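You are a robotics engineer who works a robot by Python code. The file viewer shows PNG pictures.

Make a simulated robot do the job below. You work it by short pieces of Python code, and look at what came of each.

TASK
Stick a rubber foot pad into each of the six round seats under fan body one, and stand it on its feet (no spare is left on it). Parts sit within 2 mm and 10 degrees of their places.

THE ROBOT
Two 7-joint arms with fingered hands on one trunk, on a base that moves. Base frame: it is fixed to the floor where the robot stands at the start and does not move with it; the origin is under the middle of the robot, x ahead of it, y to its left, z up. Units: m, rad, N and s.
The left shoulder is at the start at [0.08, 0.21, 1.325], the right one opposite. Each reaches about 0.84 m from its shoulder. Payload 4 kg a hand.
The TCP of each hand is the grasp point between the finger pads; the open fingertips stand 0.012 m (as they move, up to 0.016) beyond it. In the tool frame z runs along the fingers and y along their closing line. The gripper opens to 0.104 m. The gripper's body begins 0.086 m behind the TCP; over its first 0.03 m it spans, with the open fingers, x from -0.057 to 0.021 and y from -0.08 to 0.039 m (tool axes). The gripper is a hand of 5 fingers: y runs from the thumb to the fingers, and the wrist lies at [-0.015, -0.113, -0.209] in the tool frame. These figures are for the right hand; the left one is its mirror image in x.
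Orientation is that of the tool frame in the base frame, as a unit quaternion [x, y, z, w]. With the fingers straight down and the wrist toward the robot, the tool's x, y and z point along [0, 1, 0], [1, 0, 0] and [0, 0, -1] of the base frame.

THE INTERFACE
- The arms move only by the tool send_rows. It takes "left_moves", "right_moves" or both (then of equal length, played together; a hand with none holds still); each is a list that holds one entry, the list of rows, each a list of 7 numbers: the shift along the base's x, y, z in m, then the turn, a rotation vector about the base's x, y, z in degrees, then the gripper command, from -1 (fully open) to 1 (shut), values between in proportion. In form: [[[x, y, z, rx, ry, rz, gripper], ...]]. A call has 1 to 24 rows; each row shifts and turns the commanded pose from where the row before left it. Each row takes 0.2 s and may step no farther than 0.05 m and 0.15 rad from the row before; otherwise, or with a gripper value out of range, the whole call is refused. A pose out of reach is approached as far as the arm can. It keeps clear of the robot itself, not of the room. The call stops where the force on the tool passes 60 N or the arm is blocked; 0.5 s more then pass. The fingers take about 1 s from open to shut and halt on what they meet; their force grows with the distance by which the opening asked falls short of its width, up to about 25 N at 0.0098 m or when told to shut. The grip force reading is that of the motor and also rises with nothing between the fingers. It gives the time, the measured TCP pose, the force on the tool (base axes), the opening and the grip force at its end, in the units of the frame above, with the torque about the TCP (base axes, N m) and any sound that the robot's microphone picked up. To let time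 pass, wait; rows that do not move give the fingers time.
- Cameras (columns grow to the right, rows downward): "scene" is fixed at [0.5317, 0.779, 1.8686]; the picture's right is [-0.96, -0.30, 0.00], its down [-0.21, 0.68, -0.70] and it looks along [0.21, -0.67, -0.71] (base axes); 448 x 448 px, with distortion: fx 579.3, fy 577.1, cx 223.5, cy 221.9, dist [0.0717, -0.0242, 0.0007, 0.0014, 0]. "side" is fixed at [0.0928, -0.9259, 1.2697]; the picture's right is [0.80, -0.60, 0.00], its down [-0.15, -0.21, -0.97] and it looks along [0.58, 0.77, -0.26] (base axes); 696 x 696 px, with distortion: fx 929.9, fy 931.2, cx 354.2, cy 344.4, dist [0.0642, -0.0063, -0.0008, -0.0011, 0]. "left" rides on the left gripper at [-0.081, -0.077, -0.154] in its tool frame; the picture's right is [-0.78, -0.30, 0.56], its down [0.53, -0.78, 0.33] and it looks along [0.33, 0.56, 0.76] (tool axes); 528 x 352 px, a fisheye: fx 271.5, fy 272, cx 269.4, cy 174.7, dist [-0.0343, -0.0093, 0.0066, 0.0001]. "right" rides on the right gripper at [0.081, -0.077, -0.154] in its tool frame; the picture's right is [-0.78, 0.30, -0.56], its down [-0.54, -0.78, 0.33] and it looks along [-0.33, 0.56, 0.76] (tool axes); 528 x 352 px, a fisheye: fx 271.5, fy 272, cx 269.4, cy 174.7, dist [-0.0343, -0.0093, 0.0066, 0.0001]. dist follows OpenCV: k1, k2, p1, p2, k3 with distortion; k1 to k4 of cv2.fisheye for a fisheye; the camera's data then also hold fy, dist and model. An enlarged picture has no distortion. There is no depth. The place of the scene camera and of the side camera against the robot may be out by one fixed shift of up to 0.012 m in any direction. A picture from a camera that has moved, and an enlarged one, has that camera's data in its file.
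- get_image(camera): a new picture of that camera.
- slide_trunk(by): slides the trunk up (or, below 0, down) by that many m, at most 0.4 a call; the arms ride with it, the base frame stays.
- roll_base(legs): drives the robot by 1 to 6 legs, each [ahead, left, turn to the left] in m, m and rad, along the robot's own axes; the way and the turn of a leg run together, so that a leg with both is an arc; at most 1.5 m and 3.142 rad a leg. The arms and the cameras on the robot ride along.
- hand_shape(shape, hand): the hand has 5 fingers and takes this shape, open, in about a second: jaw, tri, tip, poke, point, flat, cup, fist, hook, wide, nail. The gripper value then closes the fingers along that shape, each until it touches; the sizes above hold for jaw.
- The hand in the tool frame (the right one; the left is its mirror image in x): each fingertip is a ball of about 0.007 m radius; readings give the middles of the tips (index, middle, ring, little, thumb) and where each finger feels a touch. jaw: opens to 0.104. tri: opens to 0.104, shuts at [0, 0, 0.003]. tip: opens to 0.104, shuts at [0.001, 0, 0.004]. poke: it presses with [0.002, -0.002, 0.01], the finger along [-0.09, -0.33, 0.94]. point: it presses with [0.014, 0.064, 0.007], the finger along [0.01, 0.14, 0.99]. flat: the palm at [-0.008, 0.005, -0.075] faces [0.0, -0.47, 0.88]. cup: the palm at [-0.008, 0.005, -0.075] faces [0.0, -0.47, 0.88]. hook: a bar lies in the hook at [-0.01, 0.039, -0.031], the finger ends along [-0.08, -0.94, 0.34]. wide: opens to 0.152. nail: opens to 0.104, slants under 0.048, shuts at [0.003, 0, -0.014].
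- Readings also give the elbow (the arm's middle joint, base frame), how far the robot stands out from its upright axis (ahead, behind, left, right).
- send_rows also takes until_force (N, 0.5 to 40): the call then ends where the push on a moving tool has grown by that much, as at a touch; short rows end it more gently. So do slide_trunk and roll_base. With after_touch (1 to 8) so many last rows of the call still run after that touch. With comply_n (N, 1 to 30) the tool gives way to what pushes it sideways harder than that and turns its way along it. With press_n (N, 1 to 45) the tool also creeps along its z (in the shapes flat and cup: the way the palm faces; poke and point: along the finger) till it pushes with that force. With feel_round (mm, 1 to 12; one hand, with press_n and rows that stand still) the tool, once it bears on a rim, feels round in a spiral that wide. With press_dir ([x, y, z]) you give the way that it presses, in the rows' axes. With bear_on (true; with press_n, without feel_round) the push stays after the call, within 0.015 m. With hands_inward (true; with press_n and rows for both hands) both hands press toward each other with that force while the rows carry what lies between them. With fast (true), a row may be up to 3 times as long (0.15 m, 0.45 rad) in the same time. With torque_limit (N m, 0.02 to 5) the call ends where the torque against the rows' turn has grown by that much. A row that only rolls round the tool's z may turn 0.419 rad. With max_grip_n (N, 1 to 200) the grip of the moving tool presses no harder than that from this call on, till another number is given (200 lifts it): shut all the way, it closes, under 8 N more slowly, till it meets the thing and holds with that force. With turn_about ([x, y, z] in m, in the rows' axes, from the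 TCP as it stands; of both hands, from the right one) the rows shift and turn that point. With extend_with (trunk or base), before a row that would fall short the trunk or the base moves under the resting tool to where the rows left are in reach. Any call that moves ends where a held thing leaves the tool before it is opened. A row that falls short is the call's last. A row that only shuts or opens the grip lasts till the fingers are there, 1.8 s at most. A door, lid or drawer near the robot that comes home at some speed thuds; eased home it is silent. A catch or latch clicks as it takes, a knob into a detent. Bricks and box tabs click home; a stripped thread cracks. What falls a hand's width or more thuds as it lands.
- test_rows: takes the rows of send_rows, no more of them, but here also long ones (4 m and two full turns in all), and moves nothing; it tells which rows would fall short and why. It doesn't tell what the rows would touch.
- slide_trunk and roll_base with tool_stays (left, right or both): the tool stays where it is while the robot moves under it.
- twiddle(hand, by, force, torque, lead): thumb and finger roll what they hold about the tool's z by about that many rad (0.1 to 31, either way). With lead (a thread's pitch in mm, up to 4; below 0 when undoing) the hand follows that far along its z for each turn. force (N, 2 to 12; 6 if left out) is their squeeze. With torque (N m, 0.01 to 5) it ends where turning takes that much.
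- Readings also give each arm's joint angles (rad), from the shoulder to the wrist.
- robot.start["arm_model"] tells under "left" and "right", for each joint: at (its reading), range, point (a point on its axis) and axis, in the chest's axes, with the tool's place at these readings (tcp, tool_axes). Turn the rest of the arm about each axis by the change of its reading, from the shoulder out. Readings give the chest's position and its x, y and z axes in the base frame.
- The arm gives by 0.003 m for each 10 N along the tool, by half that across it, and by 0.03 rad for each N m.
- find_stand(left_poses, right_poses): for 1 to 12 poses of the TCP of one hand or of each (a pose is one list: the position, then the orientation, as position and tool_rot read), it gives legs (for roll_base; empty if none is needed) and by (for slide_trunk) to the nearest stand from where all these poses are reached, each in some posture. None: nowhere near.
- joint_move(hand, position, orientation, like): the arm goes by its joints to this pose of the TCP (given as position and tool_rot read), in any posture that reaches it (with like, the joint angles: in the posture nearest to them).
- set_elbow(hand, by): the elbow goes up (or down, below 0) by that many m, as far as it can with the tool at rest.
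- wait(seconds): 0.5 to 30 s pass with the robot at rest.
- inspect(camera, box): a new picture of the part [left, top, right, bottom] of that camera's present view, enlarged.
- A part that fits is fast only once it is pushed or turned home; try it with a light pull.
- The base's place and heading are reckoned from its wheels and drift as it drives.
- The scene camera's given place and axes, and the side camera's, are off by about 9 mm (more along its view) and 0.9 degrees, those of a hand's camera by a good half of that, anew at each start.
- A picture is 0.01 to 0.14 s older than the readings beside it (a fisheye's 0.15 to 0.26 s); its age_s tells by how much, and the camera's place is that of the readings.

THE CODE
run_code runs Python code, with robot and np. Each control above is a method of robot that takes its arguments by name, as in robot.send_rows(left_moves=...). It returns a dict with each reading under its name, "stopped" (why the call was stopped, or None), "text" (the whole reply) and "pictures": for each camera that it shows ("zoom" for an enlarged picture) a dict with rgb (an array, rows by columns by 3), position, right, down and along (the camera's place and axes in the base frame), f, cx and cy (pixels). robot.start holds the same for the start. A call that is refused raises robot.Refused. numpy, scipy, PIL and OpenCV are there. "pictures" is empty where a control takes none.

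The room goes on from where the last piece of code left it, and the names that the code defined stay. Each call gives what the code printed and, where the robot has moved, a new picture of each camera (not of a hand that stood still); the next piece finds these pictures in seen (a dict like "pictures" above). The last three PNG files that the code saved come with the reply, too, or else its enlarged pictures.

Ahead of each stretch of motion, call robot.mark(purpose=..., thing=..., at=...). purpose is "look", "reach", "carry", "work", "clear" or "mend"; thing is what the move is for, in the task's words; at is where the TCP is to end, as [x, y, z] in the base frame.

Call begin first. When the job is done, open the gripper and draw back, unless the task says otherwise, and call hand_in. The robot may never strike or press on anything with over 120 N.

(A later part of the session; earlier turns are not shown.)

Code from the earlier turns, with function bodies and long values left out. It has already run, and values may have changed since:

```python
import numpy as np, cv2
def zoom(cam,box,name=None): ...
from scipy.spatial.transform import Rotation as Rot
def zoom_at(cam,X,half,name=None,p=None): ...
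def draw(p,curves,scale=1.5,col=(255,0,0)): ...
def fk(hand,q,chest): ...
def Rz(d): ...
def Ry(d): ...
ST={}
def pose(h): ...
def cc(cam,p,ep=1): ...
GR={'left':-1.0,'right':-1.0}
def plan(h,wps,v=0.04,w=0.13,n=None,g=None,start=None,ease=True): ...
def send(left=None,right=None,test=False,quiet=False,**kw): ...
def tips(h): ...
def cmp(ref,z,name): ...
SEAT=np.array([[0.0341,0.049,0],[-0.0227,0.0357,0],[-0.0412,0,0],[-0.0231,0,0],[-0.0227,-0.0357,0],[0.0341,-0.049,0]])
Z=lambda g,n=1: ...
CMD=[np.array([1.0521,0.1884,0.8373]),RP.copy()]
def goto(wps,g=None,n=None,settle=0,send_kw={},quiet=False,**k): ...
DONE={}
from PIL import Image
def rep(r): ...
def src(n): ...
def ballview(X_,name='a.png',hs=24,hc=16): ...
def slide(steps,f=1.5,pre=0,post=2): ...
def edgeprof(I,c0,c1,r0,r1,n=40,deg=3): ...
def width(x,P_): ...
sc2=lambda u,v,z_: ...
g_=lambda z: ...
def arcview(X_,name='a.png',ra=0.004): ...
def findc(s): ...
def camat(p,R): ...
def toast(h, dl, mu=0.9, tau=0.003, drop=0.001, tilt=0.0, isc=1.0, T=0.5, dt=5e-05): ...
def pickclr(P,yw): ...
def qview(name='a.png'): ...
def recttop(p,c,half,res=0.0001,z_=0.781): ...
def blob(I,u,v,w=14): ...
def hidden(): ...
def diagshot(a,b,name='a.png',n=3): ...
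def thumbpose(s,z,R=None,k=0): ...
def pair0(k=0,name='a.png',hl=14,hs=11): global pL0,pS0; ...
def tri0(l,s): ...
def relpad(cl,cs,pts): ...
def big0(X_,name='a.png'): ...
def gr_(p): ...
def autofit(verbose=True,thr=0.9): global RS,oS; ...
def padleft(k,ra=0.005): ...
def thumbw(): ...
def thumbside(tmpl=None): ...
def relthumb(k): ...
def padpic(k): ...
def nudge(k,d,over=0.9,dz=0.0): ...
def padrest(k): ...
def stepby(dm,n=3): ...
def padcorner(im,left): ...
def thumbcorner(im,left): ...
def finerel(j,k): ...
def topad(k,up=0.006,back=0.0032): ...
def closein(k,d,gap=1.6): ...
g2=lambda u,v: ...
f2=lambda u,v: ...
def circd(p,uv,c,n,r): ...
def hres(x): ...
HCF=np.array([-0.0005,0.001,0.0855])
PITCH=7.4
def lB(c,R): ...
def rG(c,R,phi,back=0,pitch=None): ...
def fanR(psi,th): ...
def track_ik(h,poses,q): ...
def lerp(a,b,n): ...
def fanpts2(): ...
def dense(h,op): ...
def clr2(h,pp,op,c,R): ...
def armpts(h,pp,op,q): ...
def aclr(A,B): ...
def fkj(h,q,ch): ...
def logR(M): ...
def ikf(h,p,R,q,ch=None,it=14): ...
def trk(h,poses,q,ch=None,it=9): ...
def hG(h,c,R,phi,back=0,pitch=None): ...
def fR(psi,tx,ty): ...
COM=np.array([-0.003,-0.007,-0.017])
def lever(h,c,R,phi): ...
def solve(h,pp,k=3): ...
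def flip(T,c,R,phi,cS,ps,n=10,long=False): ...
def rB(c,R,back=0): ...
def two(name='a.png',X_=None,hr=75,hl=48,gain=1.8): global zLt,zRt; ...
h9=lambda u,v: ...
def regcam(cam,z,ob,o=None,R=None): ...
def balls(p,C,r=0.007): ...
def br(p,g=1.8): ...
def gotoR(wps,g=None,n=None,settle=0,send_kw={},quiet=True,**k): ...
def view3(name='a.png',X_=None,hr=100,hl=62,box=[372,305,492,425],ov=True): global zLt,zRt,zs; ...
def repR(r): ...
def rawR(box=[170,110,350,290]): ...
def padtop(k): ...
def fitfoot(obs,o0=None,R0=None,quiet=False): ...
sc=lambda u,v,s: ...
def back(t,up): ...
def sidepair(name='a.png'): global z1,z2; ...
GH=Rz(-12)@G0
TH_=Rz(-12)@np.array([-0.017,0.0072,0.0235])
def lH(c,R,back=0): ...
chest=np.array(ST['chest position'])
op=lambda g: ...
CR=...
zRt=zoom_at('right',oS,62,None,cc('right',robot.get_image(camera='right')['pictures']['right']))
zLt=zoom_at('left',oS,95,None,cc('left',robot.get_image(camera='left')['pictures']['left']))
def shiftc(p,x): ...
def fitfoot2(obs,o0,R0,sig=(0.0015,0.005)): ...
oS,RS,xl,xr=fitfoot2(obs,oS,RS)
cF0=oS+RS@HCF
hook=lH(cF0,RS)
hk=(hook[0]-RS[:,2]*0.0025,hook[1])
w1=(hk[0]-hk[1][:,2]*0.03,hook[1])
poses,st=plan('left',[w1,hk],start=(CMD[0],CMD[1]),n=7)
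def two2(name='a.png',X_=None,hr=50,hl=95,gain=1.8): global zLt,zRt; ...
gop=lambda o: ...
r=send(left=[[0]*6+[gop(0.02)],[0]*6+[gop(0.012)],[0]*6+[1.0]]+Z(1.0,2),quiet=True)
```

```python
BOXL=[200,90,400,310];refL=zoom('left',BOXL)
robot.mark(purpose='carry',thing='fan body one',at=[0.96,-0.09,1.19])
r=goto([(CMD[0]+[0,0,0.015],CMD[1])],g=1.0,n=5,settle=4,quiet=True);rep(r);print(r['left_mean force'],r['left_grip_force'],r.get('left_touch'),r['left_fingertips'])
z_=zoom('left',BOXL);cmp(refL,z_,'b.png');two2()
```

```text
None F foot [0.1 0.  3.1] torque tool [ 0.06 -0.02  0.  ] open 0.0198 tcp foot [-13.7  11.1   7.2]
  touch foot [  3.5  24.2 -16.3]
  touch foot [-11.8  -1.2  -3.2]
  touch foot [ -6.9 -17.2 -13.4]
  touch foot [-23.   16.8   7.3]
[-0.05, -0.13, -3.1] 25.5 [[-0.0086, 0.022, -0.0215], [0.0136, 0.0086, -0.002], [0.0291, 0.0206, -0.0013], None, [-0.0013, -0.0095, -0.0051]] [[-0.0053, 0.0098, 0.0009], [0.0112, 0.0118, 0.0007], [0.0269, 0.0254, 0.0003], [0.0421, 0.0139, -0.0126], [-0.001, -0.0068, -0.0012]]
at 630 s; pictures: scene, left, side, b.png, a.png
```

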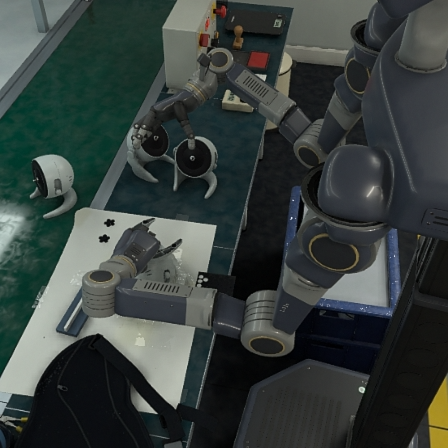

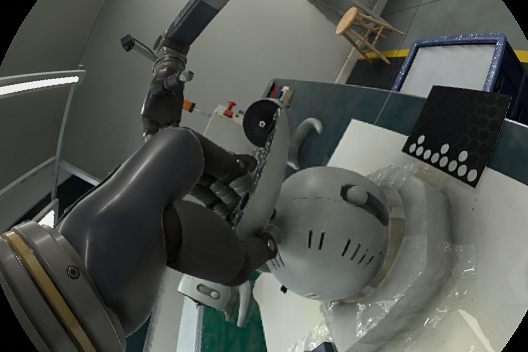

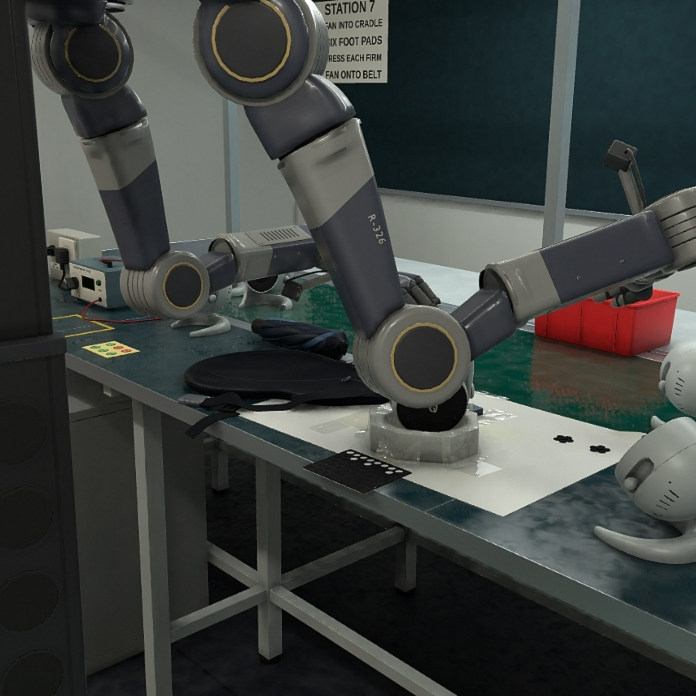

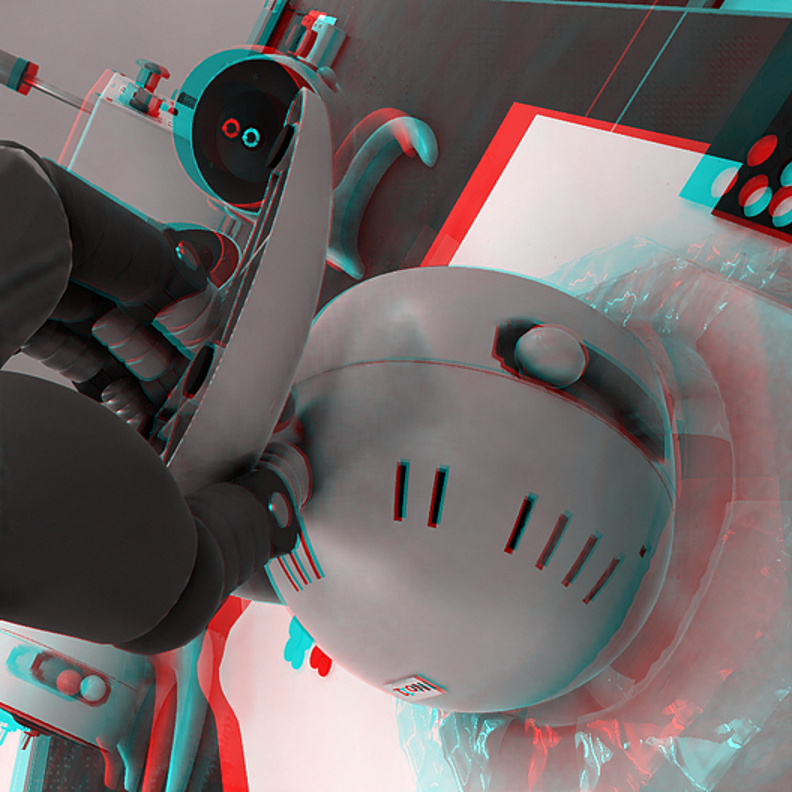

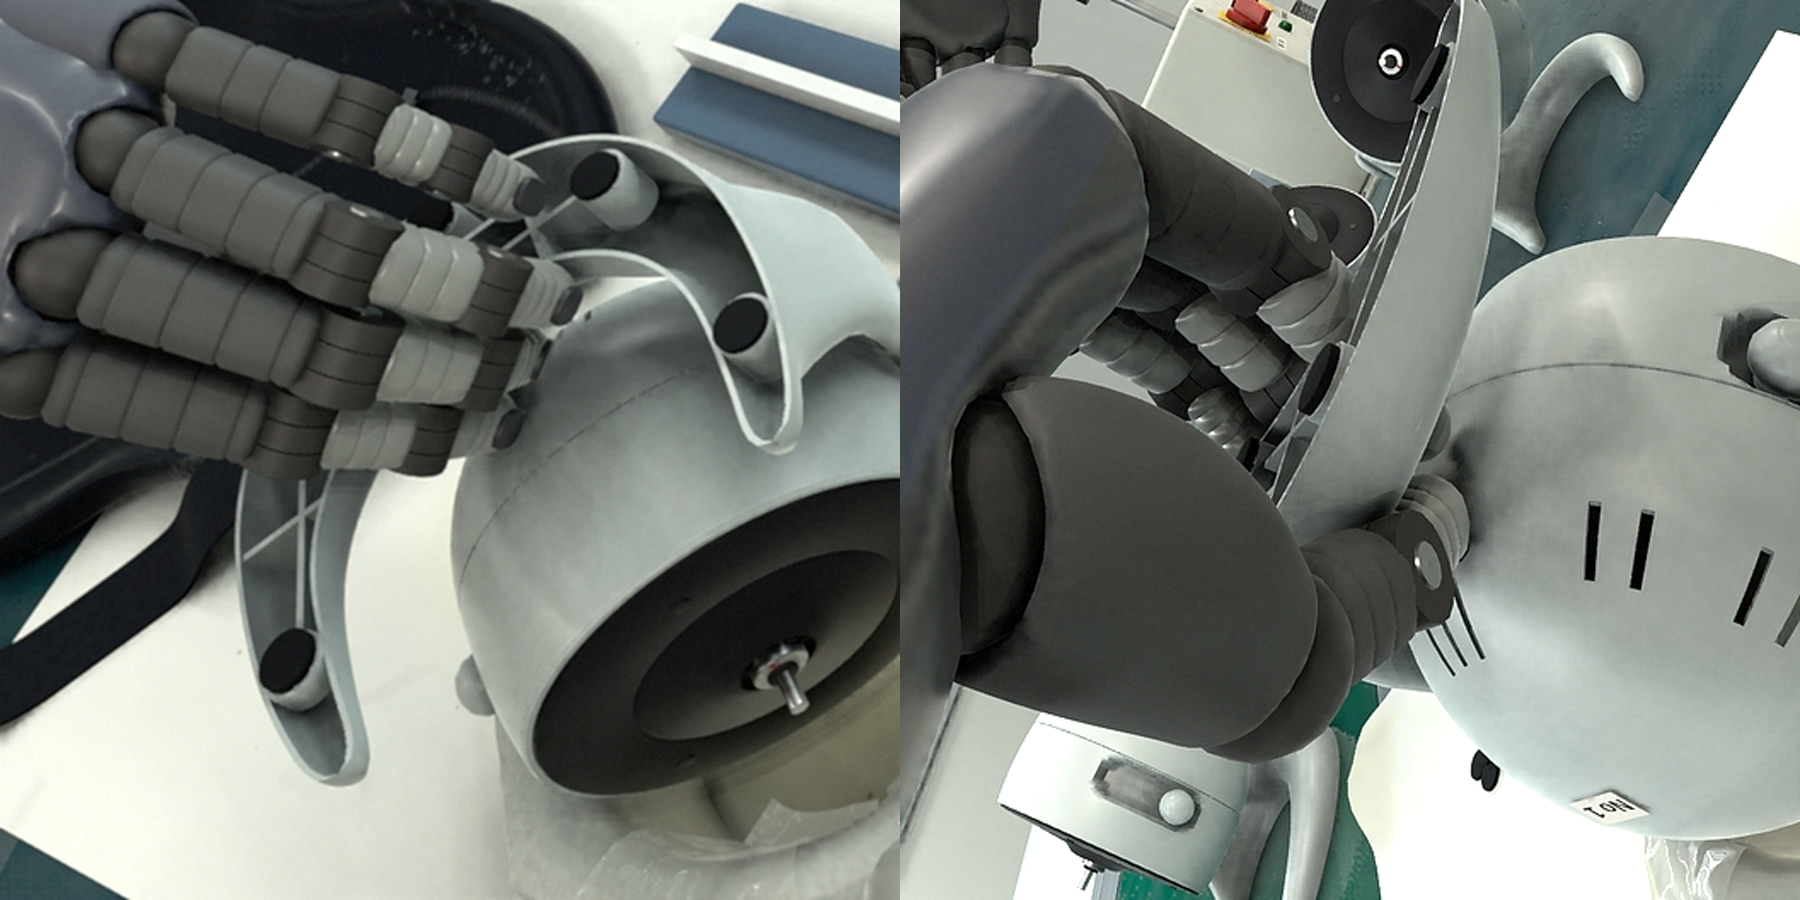

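```python
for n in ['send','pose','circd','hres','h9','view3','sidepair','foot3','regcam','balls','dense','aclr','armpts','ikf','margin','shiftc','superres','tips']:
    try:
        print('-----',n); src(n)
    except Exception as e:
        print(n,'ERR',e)
print('oS',oS,'\nRS',RS,'\nGH',GH,'TH_',TH_,'PITCH',PITCH,'COM',COM,'SEAT',SEAT,'DONE',DONE)
print(pose('left'),CMD,pose('right'),CR,GR)
two2('a.png',X_=oS+[0,0,0.0],hr=60,hl=110)
ps_={c:robot.get_image(camera=c)['pictures'][c] for c in('scene','side','left','right')}
im=np.zeros((704+696,1144,3),np.uint8)
im[:448,:448]=ps_['scene']['rgb'];im[:696,448:]=ps_['side']['rgb'];im[696:696+352,:528]=ps_['left']['rgb'];im[696:696+352,560:560+528]=ps_['right']['rgb']
Image.fromarray(im[:1050]).save('b.png')
```

```text
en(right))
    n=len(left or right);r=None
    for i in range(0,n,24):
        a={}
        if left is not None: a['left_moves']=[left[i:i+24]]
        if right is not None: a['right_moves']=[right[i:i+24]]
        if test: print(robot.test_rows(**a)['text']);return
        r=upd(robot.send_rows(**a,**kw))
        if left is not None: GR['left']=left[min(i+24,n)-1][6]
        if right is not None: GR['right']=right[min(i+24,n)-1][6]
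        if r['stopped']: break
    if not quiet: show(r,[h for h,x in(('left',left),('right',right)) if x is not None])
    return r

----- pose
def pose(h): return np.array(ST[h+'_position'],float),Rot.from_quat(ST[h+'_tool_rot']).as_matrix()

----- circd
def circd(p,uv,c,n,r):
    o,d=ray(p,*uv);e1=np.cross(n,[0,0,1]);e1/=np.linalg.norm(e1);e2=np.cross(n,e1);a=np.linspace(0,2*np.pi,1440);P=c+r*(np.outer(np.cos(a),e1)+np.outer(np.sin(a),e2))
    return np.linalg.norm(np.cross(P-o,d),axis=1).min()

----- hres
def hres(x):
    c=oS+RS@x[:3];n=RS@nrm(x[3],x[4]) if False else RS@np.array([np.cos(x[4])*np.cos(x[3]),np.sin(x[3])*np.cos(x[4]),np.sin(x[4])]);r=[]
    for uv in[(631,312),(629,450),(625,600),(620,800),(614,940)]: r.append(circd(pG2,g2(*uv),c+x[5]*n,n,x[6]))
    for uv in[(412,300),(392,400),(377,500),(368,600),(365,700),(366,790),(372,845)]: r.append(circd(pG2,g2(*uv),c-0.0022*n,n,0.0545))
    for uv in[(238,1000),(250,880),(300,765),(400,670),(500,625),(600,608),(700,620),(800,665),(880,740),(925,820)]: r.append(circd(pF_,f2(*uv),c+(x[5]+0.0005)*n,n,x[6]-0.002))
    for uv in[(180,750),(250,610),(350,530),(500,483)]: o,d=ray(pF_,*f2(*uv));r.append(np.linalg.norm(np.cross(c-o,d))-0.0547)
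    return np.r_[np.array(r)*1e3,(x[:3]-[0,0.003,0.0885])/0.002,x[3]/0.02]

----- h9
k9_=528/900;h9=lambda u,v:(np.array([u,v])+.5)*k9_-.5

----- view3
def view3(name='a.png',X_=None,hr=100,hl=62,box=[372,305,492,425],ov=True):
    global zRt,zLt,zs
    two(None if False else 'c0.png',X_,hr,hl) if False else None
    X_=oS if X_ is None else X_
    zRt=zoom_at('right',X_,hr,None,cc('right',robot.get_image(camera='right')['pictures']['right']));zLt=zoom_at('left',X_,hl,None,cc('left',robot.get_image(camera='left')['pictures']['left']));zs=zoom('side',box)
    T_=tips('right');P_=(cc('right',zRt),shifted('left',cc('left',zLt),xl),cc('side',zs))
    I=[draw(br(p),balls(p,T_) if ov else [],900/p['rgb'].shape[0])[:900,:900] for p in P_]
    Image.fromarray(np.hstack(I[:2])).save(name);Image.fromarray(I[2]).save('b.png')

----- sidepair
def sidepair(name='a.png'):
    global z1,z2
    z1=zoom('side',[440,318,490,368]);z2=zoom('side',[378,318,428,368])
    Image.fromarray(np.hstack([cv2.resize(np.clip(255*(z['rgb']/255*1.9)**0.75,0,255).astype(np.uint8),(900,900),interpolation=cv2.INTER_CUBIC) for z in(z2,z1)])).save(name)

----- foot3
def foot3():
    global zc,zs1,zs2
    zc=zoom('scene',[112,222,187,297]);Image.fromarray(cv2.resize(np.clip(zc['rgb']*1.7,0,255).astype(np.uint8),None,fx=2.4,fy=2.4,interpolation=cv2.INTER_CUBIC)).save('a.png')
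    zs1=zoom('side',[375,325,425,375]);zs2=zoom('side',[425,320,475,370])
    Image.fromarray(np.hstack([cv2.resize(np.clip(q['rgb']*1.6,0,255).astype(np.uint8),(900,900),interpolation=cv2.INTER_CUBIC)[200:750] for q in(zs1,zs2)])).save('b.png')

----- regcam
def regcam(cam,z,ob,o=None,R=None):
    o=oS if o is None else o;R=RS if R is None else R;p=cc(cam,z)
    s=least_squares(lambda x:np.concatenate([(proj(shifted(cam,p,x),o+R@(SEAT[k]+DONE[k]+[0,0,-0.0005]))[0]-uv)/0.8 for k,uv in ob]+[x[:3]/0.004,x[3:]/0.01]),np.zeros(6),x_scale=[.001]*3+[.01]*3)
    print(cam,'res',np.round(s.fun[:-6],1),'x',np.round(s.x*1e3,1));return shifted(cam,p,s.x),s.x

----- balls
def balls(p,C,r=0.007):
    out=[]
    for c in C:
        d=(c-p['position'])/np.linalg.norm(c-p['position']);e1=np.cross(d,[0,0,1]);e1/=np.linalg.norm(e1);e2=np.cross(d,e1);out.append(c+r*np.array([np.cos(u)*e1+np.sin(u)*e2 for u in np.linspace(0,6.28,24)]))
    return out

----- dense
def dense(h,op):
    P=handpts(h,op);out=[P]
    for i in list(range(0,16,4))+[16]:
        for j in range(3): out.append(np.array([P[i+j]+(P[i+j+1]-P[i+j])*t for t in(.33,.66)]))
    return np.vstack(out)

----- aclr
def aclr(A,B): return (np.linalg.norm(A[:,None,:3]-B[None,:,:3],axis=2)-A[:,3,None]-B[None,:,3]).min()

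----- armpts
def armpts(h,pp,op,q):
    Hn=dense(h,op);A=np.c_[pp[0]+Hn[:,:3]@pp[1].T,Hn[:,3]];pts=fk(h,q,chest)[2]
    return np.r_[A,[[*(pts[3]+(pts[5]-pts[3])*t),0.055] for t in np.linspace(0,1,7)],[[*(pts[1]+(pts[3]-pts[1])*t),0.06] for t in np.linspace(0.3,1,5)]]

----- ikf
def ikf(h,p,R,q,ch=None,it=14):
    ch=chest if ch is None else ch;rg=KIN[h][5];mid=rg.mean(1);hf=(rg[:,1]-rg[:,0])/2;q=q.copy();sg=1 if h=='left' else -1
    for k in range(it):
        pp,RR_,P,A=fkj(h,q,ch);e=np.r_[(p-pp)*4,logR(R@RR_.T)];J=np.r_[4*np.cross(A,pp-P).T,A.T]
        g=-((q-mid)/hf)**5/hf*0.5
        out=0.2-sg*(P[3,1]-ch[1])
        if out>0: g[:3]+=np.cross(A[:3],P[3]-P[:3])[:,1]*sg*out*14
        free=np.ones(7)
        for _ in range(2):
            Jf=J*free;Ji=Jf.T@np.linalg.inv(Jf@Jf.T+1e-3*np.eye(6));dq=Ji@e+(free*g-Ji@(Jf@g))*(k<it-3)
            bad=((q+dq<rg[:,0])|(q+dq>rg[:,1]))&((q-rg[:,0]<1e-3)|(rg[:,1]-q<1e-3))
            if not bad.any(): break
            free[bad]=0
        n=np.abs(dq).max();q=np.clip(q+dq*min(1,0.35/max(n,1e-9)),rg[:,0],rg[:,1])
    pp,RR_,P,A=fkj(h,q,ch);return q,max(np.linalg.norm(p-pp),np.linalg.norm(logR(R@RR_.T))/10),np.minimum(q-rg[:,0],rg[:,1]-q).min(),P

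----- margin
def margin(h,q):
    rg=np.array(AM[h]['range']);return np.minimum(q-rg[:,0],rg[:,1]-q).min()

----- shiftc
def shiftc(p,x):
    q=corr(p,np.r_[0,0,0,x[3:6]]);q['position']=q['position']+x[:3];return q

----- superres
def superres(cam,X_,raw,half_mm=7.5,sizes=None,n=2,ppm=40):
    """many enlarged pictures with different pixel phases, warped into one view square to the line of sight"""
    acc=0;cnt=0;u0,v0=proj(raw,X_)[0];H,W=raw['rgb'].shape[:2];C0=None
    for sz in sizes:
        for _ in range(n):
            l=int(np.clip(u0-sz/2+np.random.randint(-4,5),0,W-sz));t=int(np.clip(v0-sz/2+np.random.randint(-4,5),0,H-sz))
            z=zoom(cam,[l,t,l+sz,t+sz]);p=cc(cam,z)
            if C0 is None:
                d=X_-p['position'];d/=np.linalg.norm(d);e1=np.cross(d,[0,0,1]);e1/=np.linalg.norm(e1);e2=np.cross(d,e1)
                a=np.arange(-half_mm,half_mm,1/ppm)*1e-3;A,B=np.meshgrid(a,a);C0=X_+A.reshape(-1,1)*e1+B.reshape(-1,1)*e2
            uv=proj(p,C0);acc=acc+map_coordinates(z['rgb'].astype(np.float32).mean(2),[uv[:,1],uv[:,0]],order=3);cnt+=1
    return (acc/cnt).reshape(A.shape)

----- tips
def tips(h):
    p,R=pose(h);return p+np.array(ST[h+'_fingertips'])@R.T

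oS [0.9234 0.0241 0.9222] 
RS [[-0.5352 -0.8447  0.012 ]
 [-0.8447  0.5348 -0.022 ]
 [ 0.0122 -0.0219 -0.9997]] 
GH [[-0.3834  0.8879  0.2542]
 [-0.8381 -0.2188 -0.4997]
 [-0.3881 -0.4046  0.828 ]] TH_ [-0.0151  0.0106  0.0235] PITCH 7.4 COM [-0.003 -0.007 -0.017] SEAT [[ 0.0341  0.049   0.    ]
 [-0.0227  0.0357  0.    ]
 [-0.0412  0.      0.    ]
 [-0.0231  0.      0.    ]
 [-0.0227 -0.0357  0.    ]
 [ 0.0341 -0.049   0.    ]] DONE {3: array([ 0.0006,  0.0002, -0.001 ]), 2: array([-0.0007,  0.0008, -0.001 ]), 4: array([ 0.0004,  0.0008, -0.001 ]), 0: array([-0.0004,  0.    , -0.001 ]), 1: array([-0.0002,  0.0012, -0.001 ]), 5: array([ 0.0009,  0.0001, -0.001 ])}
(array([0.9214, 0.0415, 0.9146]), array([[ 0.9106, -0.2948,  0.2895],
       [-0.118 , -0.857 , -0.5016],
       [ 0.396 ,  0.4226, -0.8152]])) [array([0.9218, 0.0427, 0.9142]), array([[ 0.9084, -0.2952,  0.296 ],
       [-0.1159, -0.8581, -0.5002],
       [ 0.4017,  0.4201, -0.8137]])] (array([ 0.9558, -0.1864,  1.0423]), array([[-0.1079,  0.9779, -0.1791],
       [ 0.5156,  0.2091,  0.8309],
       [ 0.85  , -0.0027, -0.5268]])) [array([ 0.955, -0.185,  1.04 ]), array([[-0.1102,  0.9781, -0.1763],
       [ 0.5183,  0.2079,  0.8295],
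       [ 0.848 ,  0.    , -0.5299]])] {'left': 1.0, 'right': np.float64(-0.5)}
at 630 s; pictures: a.png, b.png
```

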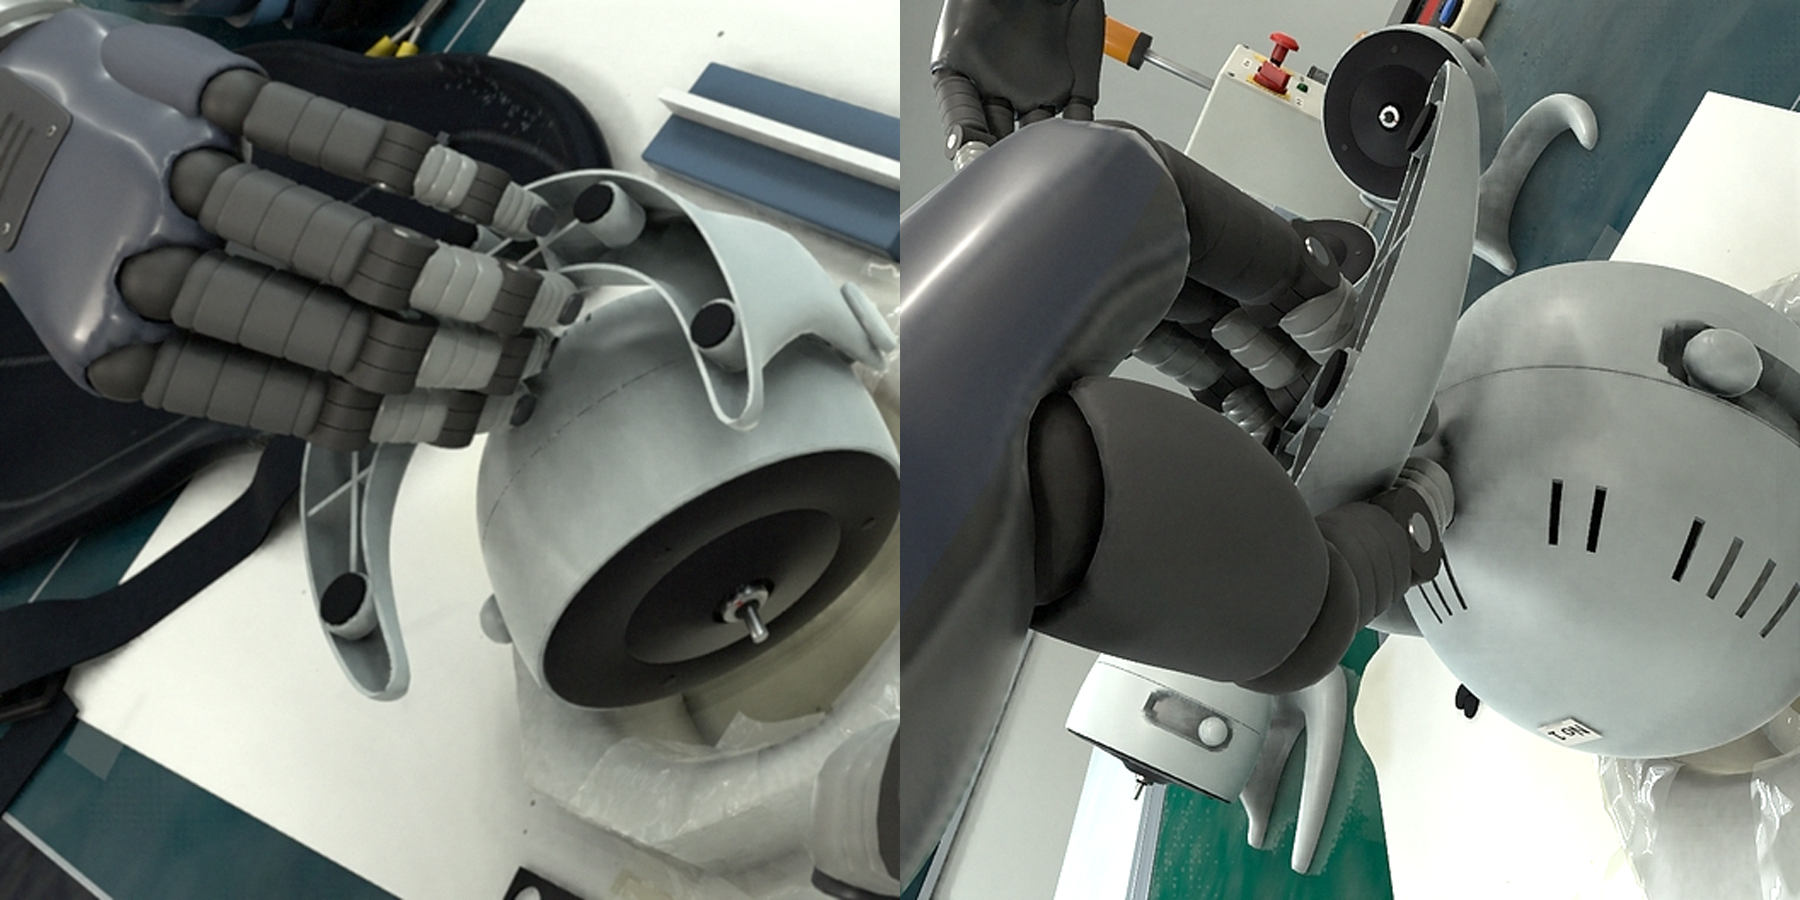

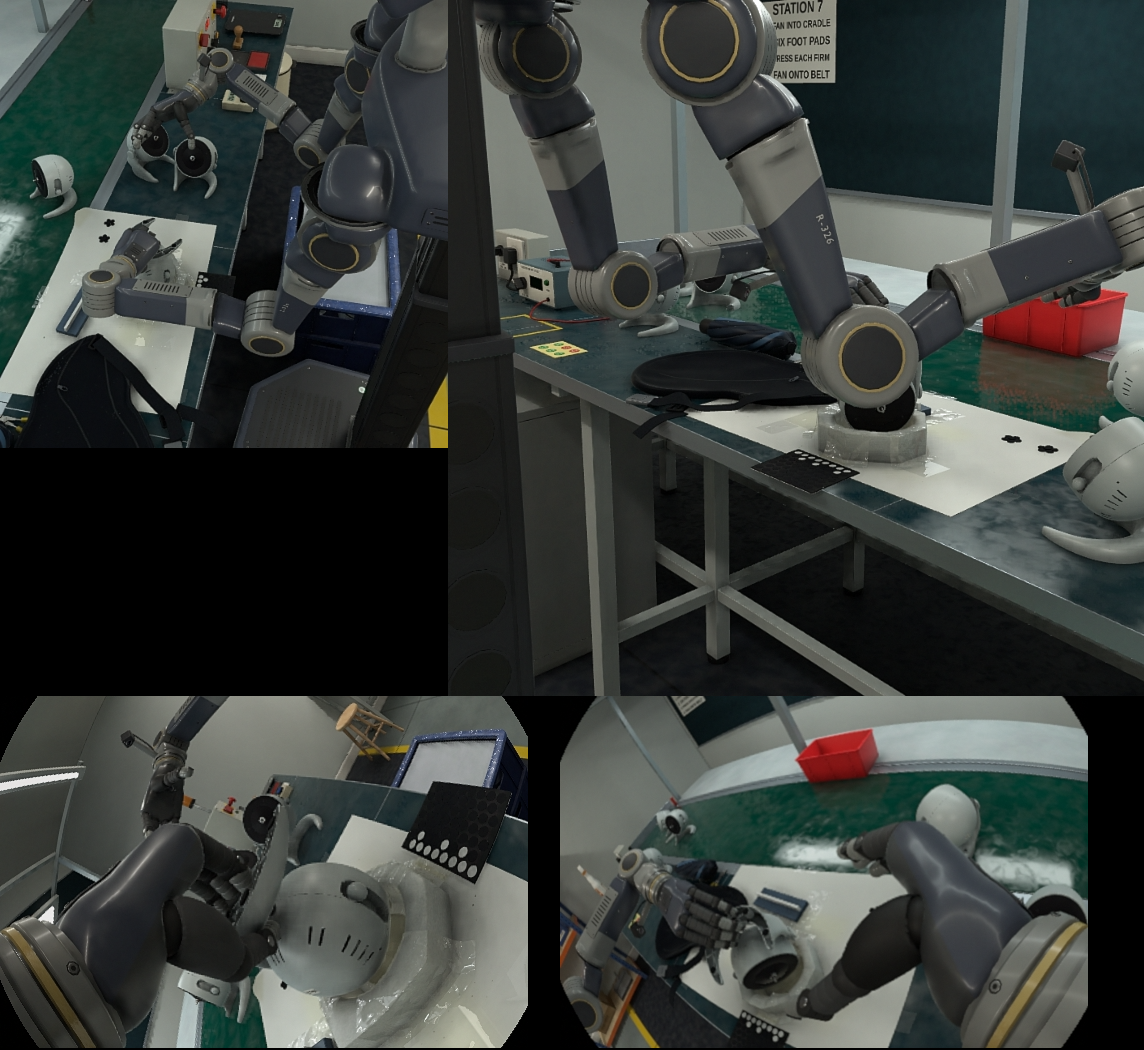

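```python
pR=cc('right',zRt);pL=cc('left',zLt)
print(zRt['rgb'].shape,zLt['rgb'].shape)
kR=zRt['rgb'].shape[0]/900;kL=zLt['rgb'].shape[0]/900
r9=lambda u,v:(np.array([u,v])+.5)*kR-.5
l9=lambda u,v:(np.array([u,v])+.5)*kL-.5
obs=[('right',pR,0,r9(342,598),1.0),('right',pR,4,r9(594,203),1.0),('right',pR,5,r9(713,324),1.0),('left',pL,0,l9(527,128),1.5),('left',pL,1,l9(430,378),1.5)]
o1,R1,xl1,xr1=fitfoot2(obs,oS+[0,0,0.015],RS)
print(o1,R1)
pl,Rl=pose('left')
print('tool in foot',np.round(R1.T@(pl-o1),4),'nominal',TH_);print(np.round(R1.T@Rl,3));print(np.degrees(Rot.from_matrix((R1.T@Rl)@GH.T).as_rotvec()))
# draw the model
def facecirc(o,R,pitch,h,r,hc=None):
    c=o+R@(HCF if hc is None else hc);Rh=R@Ry(-pitch);a=np.linspace(0,2*np.pi,120)
    return c+h*Rh[:,0]+r*(np.outer(np.cos(a),Rh[:,1])+np.outer(np.sin(a),Rh[:,2]))
pRs=shiftc(pR,xr1);pLs=shiftc(pL,xl1)
cur=[facecirc(o1,R1,PITCH,0.0322,0.0522),facecirc(o1,R1,PITCH,-0.0022,0.0545),np.array([o1+R1@padtop(k) for k in range(6)])]
I=[draw(br(p),cur+balls(p,[o1+R1@HCF],0.0547),900/p['rgb'].shape[0])[:900,:900] for p in(pRs,pLs)]
Image.fromarray(np.hstack(I)).save('a.png')
```

```text
(528, 528, 3) (528, 528, 3)
res [ 0.4 -0.3 -0.5 -0.3 -0.   0.8 -1.1  0.2  0.6 -0.1] 
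cam err [ 0.3 -0.5  0.4 -0.1 -1.9 -1.5 -0.3  0.5 -0.4  0.5 -1.1  0.3] 
turn (foot axes) [-1.5 -3.2 -4. ] head [0.9246 0.0225 0.8536] tilt 2.5
[0.9236 0.0182 0.939 ] [[-0.4737 -0.8805  0.0185]
 [-0.8796  0.4741  0.0397]
 [-0.0437  0.0025 -0.999 ]]
tool in foot [-0.0184  0.0129  0.0253] nominal [-0.0151  0.0106  0.0235]
[[-0.345  0.875  0.34 ]
 [-0.857 -0.146 -0.495]
 [-0.383 -0.462  0.8  ]]
[1.1724 3.4571 4.1742]
at 630 s; pictures: a.png
```

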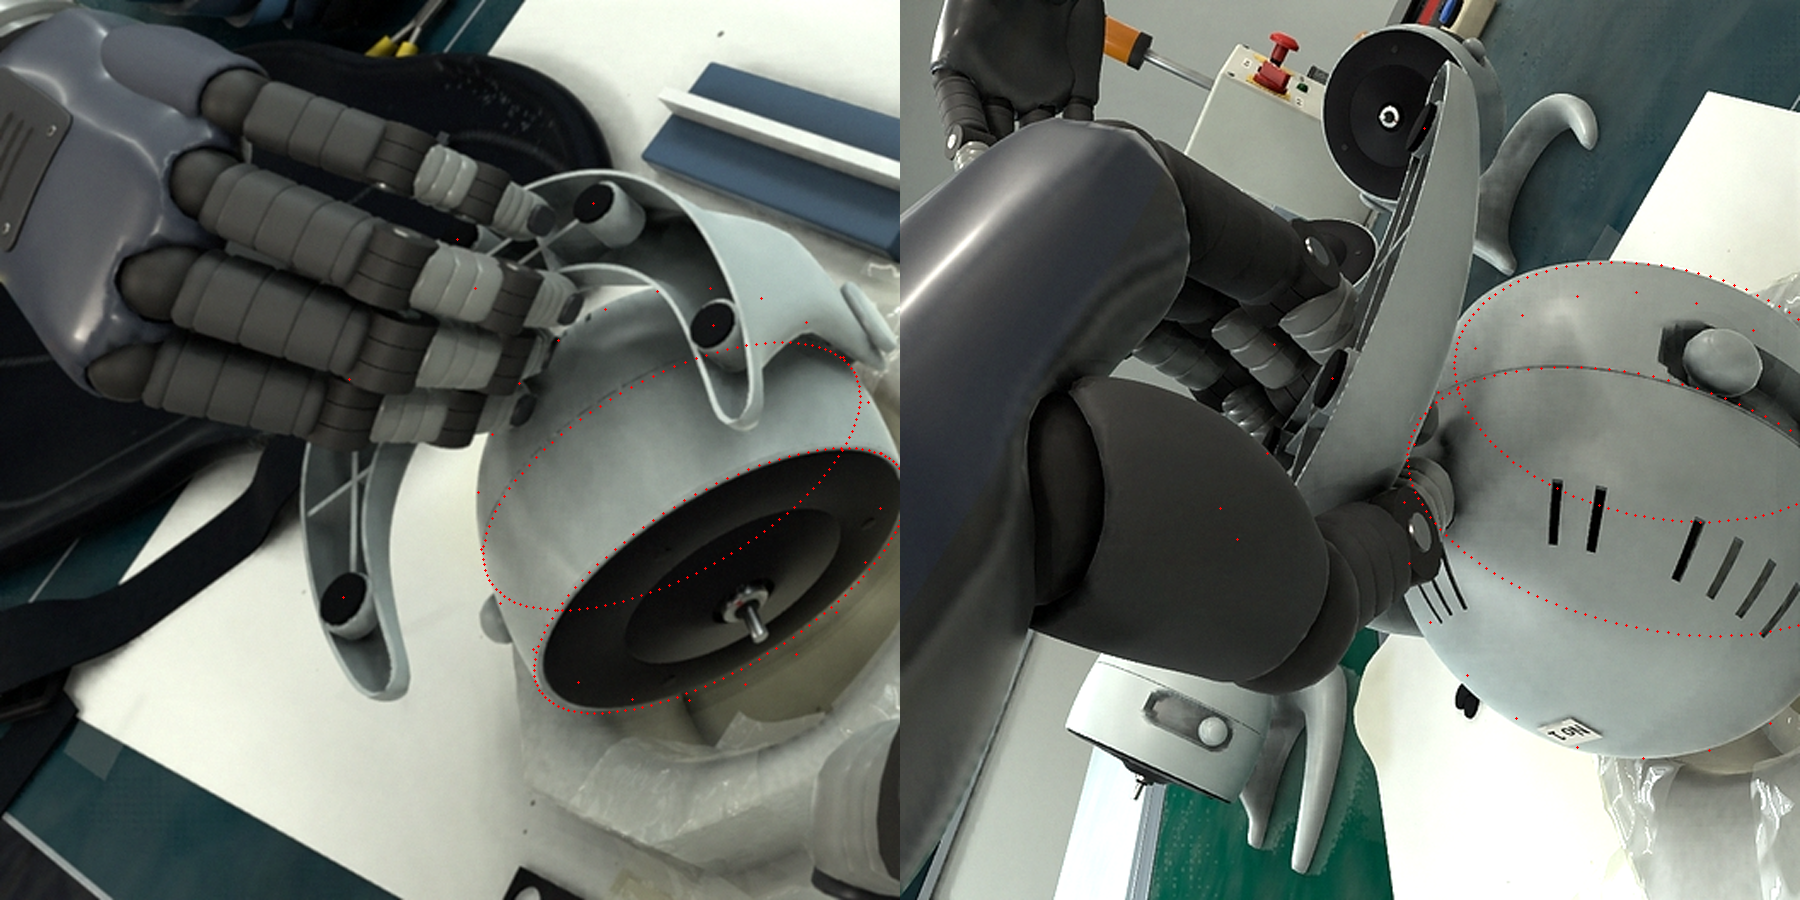

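```python
oS,RS=o1,R1
GH=R1.T@Rl;TH_=R1.T@(pl-o1)
c0=oS+RS@HCF
print([k for k in ST.keys()])
qL=np.array(ST['left_joint_angles']) if 'left_joint_angles' in ST else None
print(qL,chest)
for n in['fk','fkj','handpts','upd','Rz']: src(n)
```

```text
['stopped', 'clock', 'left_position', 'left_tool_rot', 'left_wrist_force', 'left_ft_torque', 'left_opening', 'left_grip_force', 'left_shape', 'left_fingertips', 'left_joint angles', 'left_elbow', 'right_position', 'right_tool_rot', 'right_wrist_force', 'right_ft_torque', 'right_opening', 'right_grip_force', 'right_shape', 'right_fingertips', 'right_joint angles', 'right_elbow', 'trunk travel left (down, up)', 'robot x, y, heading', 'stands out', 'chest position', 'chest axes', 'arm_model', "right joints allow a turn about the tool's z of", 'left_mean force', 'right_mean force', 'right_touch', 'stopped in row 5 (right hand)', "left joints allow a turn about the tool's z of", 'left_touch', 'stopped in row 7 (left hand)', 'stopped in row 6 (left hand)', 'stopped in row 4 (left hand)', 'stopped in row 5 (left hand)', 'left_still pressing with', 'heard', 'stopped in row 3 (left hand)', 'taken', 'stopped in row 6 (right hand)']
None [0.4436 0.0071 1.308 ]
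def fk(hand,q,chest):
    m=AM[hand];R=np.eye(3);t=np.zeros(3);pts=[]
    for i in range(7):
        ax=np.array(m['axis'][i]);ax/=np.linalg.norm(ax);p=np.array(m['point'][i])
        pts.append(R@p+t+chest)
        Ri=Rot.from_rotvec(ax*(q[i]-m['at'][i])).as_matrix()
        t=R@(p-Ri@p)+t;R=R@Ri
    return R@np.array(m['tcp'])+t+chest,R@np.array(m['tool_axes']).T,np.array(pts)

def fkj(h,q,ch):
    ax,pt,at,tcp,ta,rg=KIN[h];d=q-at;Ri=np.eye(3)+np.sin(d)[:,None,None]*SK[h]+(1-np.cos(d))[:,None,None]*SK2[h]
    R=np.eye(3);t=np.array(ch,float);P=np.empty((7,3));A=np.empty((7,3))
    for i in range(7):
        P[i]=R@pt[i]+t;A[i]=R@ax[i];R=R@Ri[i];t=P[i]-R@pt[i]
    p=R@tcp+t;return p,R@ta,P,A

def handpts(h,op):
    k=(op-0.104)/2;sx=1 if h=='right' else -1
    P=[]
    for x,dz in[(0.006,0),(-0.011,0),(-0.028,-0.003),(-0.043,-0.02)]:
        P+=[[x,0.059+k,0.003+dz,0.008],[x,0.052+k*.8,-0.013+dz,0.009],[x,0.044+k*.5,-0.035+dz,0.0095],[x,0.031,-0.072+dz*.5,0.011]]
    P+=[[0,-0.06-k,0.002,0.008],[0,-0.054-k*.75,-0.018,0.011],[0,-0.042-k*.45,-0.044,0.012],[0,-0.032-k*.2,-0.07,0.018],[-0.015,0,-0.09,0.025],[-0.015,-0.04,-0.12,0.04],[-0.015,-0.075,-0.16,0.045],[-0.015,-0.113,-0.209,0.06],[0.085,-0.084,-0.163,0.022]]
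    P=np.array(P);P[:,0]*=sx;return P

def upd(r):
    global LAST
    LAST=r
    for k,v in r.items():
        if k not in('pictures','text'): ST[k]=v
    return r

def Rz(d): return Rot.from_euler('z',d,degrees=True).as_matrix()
at 630 s; pictures: none, as the robot has not moved
```

```python
import itertools,time
qL=np.array(ST['left_joint angles']);qR=np.array(ST['right_joint angles']);chest=np.array(ST['chest position'])
def lpath(c,R,n=8):
    rv=Rot.from_matrix(R@RS.T).as_rotvec();out=[]
    ca=c0+[0,0,0.04];out.append((ca,RS))
    for t in np.linspace(0,1,n+1)[1:]:
        out.append((ca+(np.array(c)-ca)*np.array([t,t,1-(1-t)**1.5]),Rot.from_rotvec(rv*t).as_matrix()@RS))
    return out,np.degrees(np.linalg.norm(rv))
def rpath(pp,n=5):
    p,R=CR;rv=Rot.from_matrix(pp[1]@R.T).as_rotvec()
    return [(p+(pp[0]-p)*t,Rot.from_rotvec(rv*t).as_matrix()@R) for t in np.linspace(0,1,n+1)[1:]],np.degrees(np.linalg.norm(rv))
cS=np.array([0.98,-0.13,0.868])
t0=time.time();res=[]
for c,psi,tx,ty,phi in itertools.product([(0.97,-0.12,1.12),(0.95,-0.08,1.08),(0.97,-0.10,1.18)],[-25,-45,-65],[20,35,50],[0],[0,20,40]):
    R=fR(psi,tx,ty);LP,aL=lpath(c,R,5)
    wl,ml,ell,QL=trk('left',[lH(a,b) for a,b in LP]+[lH(c,R,0.06)],qL)
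    if wl>0.003: continue
    RP,aR=rpath(hG('right',c,R,phi,0.06));F,aF=flip('right',c,R,phi,cS,12,6)
    wr,mr,elr,QR=trk('right',RP+[hG('right',c,R,phi)]+[hG('right',a,b,phi) for a,b in F]+[hG('right',cS,Rz(12),phi,0.06)],qR)
    if wr>0.004: continue
    A=armpts('left',lH(c,R),0.05,QL[-2]);B=armpts('right',hG('right',c,R,phi),0.1,QR[5])
    wz=fk('right',QR[4],chest)[2]
    res.append((c,psi,tx,phi,round(ml,2),round(mr,2),round(elr,2),round(aclr(A,B),3),round(aL),round(aR),round(aF),round(lever('right',c,R,phi)*1e3),np.round(wz[5],2).tolist(),round(wz[3,2],2)))
print(time.time()-t0)
for r_ in res: print(r_)
```

```text
, 32, [0.71, -0.12, 0.94], np.float64(1.05))
((0.97, -0.12, 1.12), -65, 50, 0, np.float64(0.34), np.float64(0.0), np.float64(0.06), np.float64(0.051), 73, 99, 141, 33, [0.73, -0.11, 0.92], np.float64(1.05))
((0.97, -0.12, 1.12), -65, 50, 40, np.float64(0.34), np.float64(0.38), np.float64(0.06), np.float64(0.042), 73, 80, 141, 36, [0.66, -0.15, 1.11], np.float64(1.08))
((0.95, -0.08, 1.08), -25, 20, 0, np.float64(0.1), np.float64(0.03), np.float64(0.12), np.float64(0.051), 95, 106, 161, 21, [0.81, -0.11, 0.8], np.float64(1.03))
((0.95, -0.08, 1.08), -25, 20, 20, np.float64(0.1), np.float64(0.0), np.float64(0.17), np.float64(0.047), 95, 87, 161, 26, [0.78, -0.2, 0.85], np.float64(1.01))
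((0.95, -0.08, 1.08), -25, 20, 40, np.float64(0.1), np.float64(0.43), np.float64(0.18), np.float64(0.042), 95, 70, 161, 30, [0.75, -0.27, 0.93], np.float64(1.01))
((0.95, -0.08, 1.08), -25, 35, 0, np.float64(0.17), np.float64(0.02), np.float64(0.16), np.float64(0.051), 99, 92, 147, 28, [0.79, -0.18, 0.83], np.float64(1.01))
((0.95, -0.08, 1.08), -25, 35, 20, np.float64(0.17), np.float64(0.34), np.float64(0.18), np.float64(0.047), 99, 74, 147, 32, [0.75, -0.25, 0.9], np.float64(1.01))
((0.95, -0.08, 1.08), -25, 35, 40, np.float64(0.17), np.float64(0.43), np.float64(0.17), np.float64(0.042), 99, 57, 147, 34, [0.74, -0.3, 1.0], np.float64(1.01))
((0.95, -0.08, 1.08), -25, 50, 0, np.float64(0.28), np.float64(0.12), np.float64(0.19), np.float64(0.051), 104, 79, 133, 33, [0.76, -0.23, 0.88], np.float64(1.01))
((0.95, -0.08, 1.08), -25, 50, 20, np.float64(0.28), np.float64(0.55), np.float64(0.17), np.float64(0.047), 104, 62, 133, 36, [0.74, -0.28, 0.97], np.float64(1.01))
((0.95, -0.08, 1.08), -25, 50, 40, np.float64(0.28), np.float64(0.41), np.float64(0.17), np.float64(0.042), 104, 47, 133, 36, [0.73, -0.31, 1.07], np.float64(1.01))
((0.95, -0.08, 1.08), -45, 20, 0, np.float64(0.32), np.float64(0.0), np.float64(0.08), np.float64(0.051), 76, 111, 162, 21, [0.81, -0.07, 0.8], np.float64(1.05))
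((0.95, -0.08, 1.08), -45, 20, 20, np.float64(0.32), np.float64(0.0), np.float64(0.11), np.float64(0.047), 76, 95, 162, 26, [0.75, -0.13, 0.85], np.float64(1.02))
((0.95, -0.08, 1.08), -45, 20, 40, np.float64(0.32), np.float64(0.16), np.float64(0.14), np.float64(0.042), 76, 80, 162, 30, [0.7, -0.19, 0.93], np.float64(1.03))
((0.95, -0.08, 1.08), -45, 35, 0, np.float64(0.34), np.float64(0.0), np.float64(0.1), np.float64(0.051), 81, 99, 149, 28, [0.76, -0.11, 0.83], np.float64(1.02))
((0.95, -0.08, 1.08), -45, 35, 20, np.float64(0.34), np.float64(0.05), np.float64(0.14), np.float64(0.047), 81, 84, 149, 32, [0.71, -0.17, 0.9], np.float64(1.03))
((0.95, -0.08, 1.08), -45, 35, 40, np.float64(0.34), np.float64(0.5), np.float64(0.15), np.float64(0.042), 81, 70, 149, 34, [0.68, -0.21, 1.0], np.float64(1.04))
((0.95, -0.08, 1.08), -45, 50, 0, np.float64(0.34), np.float64(0.01), np.float64(0.13), np.float64(0.051), 88, 88, 136, 33, [0.72, -0.16, 0.88], np.float64(1.02))
((0.95, -0.08, 1.08), -45, 50, 20, np.float64(0.34), np.float64(0.31), np.float64(0.14), np.float64(0.047), 88, 74, 136, 36, [0.68, -0.2, 0.97], np.float64(1.04))
((0.95, -0.08, 1.08), -45, 50, 40, np.float64(0.34), np.float64(0.43), np.float64(0.15), np.float64(0.042), 88, 63, 136, 36, [0.67, -0.22, 1.07], np.float64(1.05))
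((0.95, -0.08, 1.08), -65, 20, 20, np.float64(0.34), np.float64(0.0), np.float64(0.05), np.float64(0.047), 57, 105, 164, 26, [0.74, -0.06, 0.85], np.float64(1.04))
((0.95, -0.08, 1.08), -65, 20, 40, np.float64(0.34), np.float64(0.0), np.float64(0.06), np.float64(0.042), 57, 93, 164, 30, [0.68, -0.1, 0.93], np.float64(1.06))
((0.95, -0.08, 1.08), -65, 35, 20, np.float64(0.34), np.float64(0.0), np.float64(0.05), np.float64(0.047), 64, 96, 153, 32, [0.69, -0.08, 0.9], np.float64(1.06))
((0.95, -0.08, 1.08), -65, 35, 40, np.float64(0.34), np.float64(0.0), np.float64(0.06), np.float64(0.042), 64, 85, 153, 34, [0.65, -0.11, 1.0], np.float64(1.09))
((0.95, -0.08, 1.08), -65, 50, 0, np.float64(0.34), np.float64(0.0), np.float64(0.05), np.float64(0.051), 73, 99, 141, 33, [0.71, -0.07, 0.88], np.float64(1.05))
((0.95, -0.08, 1.08), -65, 50, 40, np.float64(0.34), np.float64(0.14), np.float64(0.13), np.float64(0.042), 73, 80, 141, 36, [0.64, -0.11, 1.07], np.float64(1.08))
((0.97, -0.1, 1.18), -25, 20, 0, np.float64(0.02), np.float64(0.0), np.float64(0.12), np.float64(0.051), 95, 106, 161, 21, [0.83, -0.13, 0.9], np.float64(1.02))
((0.97, -0.1, 1.18), -25, 20, 20, np.float64(0.02), np.float64(0.0), np.float64(0.2), np.float64(0.047), 95, 87, 161, 26, [0.8, -0.22, 0.95], np.float64(1.01))
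((0.97, -0.1, 1.18), -25, 20, 40, np.float64(0.02), np.float64(0.38), np.float64(0.19), np.float64(0.042), 95, 70, 161, 30, [0.77, -0.29, 1.03], np.float64(1.01))
((0.97, -0.1, 1.18), -25, 35, 0, np.float64(0.09), np.float64(0.0), np.float64(0.17), np.float64(0.051), 99, 92, 147, 28, [0.81, -0.2, 0.93], np.float64(1.01))
((0.97, -0.1, 1.18), -25, 35, 20, np.float64(0.09), np.float64(0.53), np.float64(0.19), np.float64(0.047), 99, 74, 147, 32, [0.77, -0.27, 1.0], np.float64(1.01))
((0.97, -0.1, 1.18), -25, 35, 40, np.float64(0.09), np.float64(0.36), np.float64(0.19), np.float64(0.042), 99, 57, 147, 34, [0.76, -0.32, 1.1], np.float64(1.01))
((0.97, -0.1, 1.18), -25, 50, 0, np.float64(0.17), np.float64(0.29), np.float64(0.19), np.float64(0.051), 104, 79, 133, 33, [0.78, -0.25, 0.98], np.float64(1.01))
((0.97, -0.1, 1.18), -25, 50, 20, np.float64(0.17), np.float64(0.52), np.float64(0.18), np.float64(0.047), 104, 62, 133, 36, [0.76, -0.3, 1.07], np.float64(1.01))
((0.97, -0.1, 1.18), -25, 50, 40, np.float64(0.17), np.float64(0.33), np.float64(0.22), np.float64(0.042), 104, 47, 133, 36, [0.75, -0.33, 1.17], np.float64(1.01))
((0.97, -0.1, 1.18), -45, 20, 0, np.float64(0.24), np.float64(0.0), np.float64(0.07), np.float64(0.051), 76, 111, 162, 21, [0.83, -0.09, 0.9], np.float64(1.03))
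((0.97, -0.1, 1.18), -45, 20, 20, np.float64(0.24), np.float64(0.0), np.float64(0.12), np.float64(0.047), 76, 95, 162, 26, [0.77, -0.15, 0.95], np.float64(1.02))
((0.97, -0.1, 1.18), -45, 20, 40, np.float64(0.24), np.float64(0.35), np.float64(0.15), np.float64(0.042), 76, 80, 162, 30, [0.72, -0.21, 1.03], np.float64(1.03))
((0.97, -0.1, 1.18), -45, 35, 0, np.float64(0.29), np.float64(0.0), np.float64(0.1), np.float64(0.051), 81, 99, 149, 28, [0.78, -0.13, 0.93], np.float64(1.02))
((0.97, -0.1, 1.18), -45, 35, 20, np.float64(0.29), np.float64(0.14), np.float64(0.14), np.float64(0.047), 81, 84, 149, 32, [0.73, -0.19, 1.0], np.float64(1.03))
((0.97, -0.1, 1.18), -45, 35, 40, np.float64(0.29), np.float64(0.4), np.float64(0.16), np.float64(0.042), 81, 70, 149, 34, [0.7, -0.23, 1.1], np.float64(1.03))
((0.97, -0.1, 1.18), -45, 50, 0, np.float64(0.34), np.float64(0.07), np.float64(0.13), np.float64(0.051), 88, 88, 136, 33, [0.74, -0.18, 0.98], np.float64(1.02))
((0.97, -0.1, 1.18), -45, 50, 20, np.float64(0.34), np.float64(0.47), np.float64(0.15), np.float64(0.047), 88, 74, 136, 36, [0.7, -0.22, 1.07], np.float64(1.03))
((0.97, -0.1, 1.18), -45, 50, 40, np.float64(0.34), np.float64(0.3), np.float64(0.16), np.float64(0.042), 88, 63, 136, 36, [0.69, -0.24, 1.17], np.float64(1.02))
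((0.97, -0.1, 1.18), -65, 20, 20, np.float64(0.34), np.float64(0.0), np.float64(0.04), np.float64(0.047), 57, 105, 164, 26, [0.76, -0.08, 0.95], np.float64(1.05))
((0.97, -0.1, 1.18), -65, 35, 0, np.float64(0.34), np.float64(0.0), np.float64(0.04), np.float64(0.051), 64, 109, 153, 28, [0.78, -0.07, 0.93], np.float64(1.05))
((0.97, -0.1, 1.18), -65, 35, 40, np.float64(0.34), np.float64(0.0), np.float64(0.16), np.float64(0.042), 64, 85, 153, 34, [0.67, -0.13, 1.1], np.float64(1.04))
((0.97, -0.1, 1.18), -65, 50, 0, np.float64(0.34), np.float64(0.0), np.float64(0.04), np.float64(0.051), 73, 99, 141, 33, [0.73, -0.09, 0.98], np.float64(1.06))
((0.97, -0.1, 1.18), -65, 50, 40, np.float64(0.34), np.float64(0.25), np.float64(0.1), np.float64(0.042), 73, 80, 141, 36, [0.66, -0.13, 1.17], np.float64(1.06))
at 630 s; pictures: none, as the robot has not moved
```

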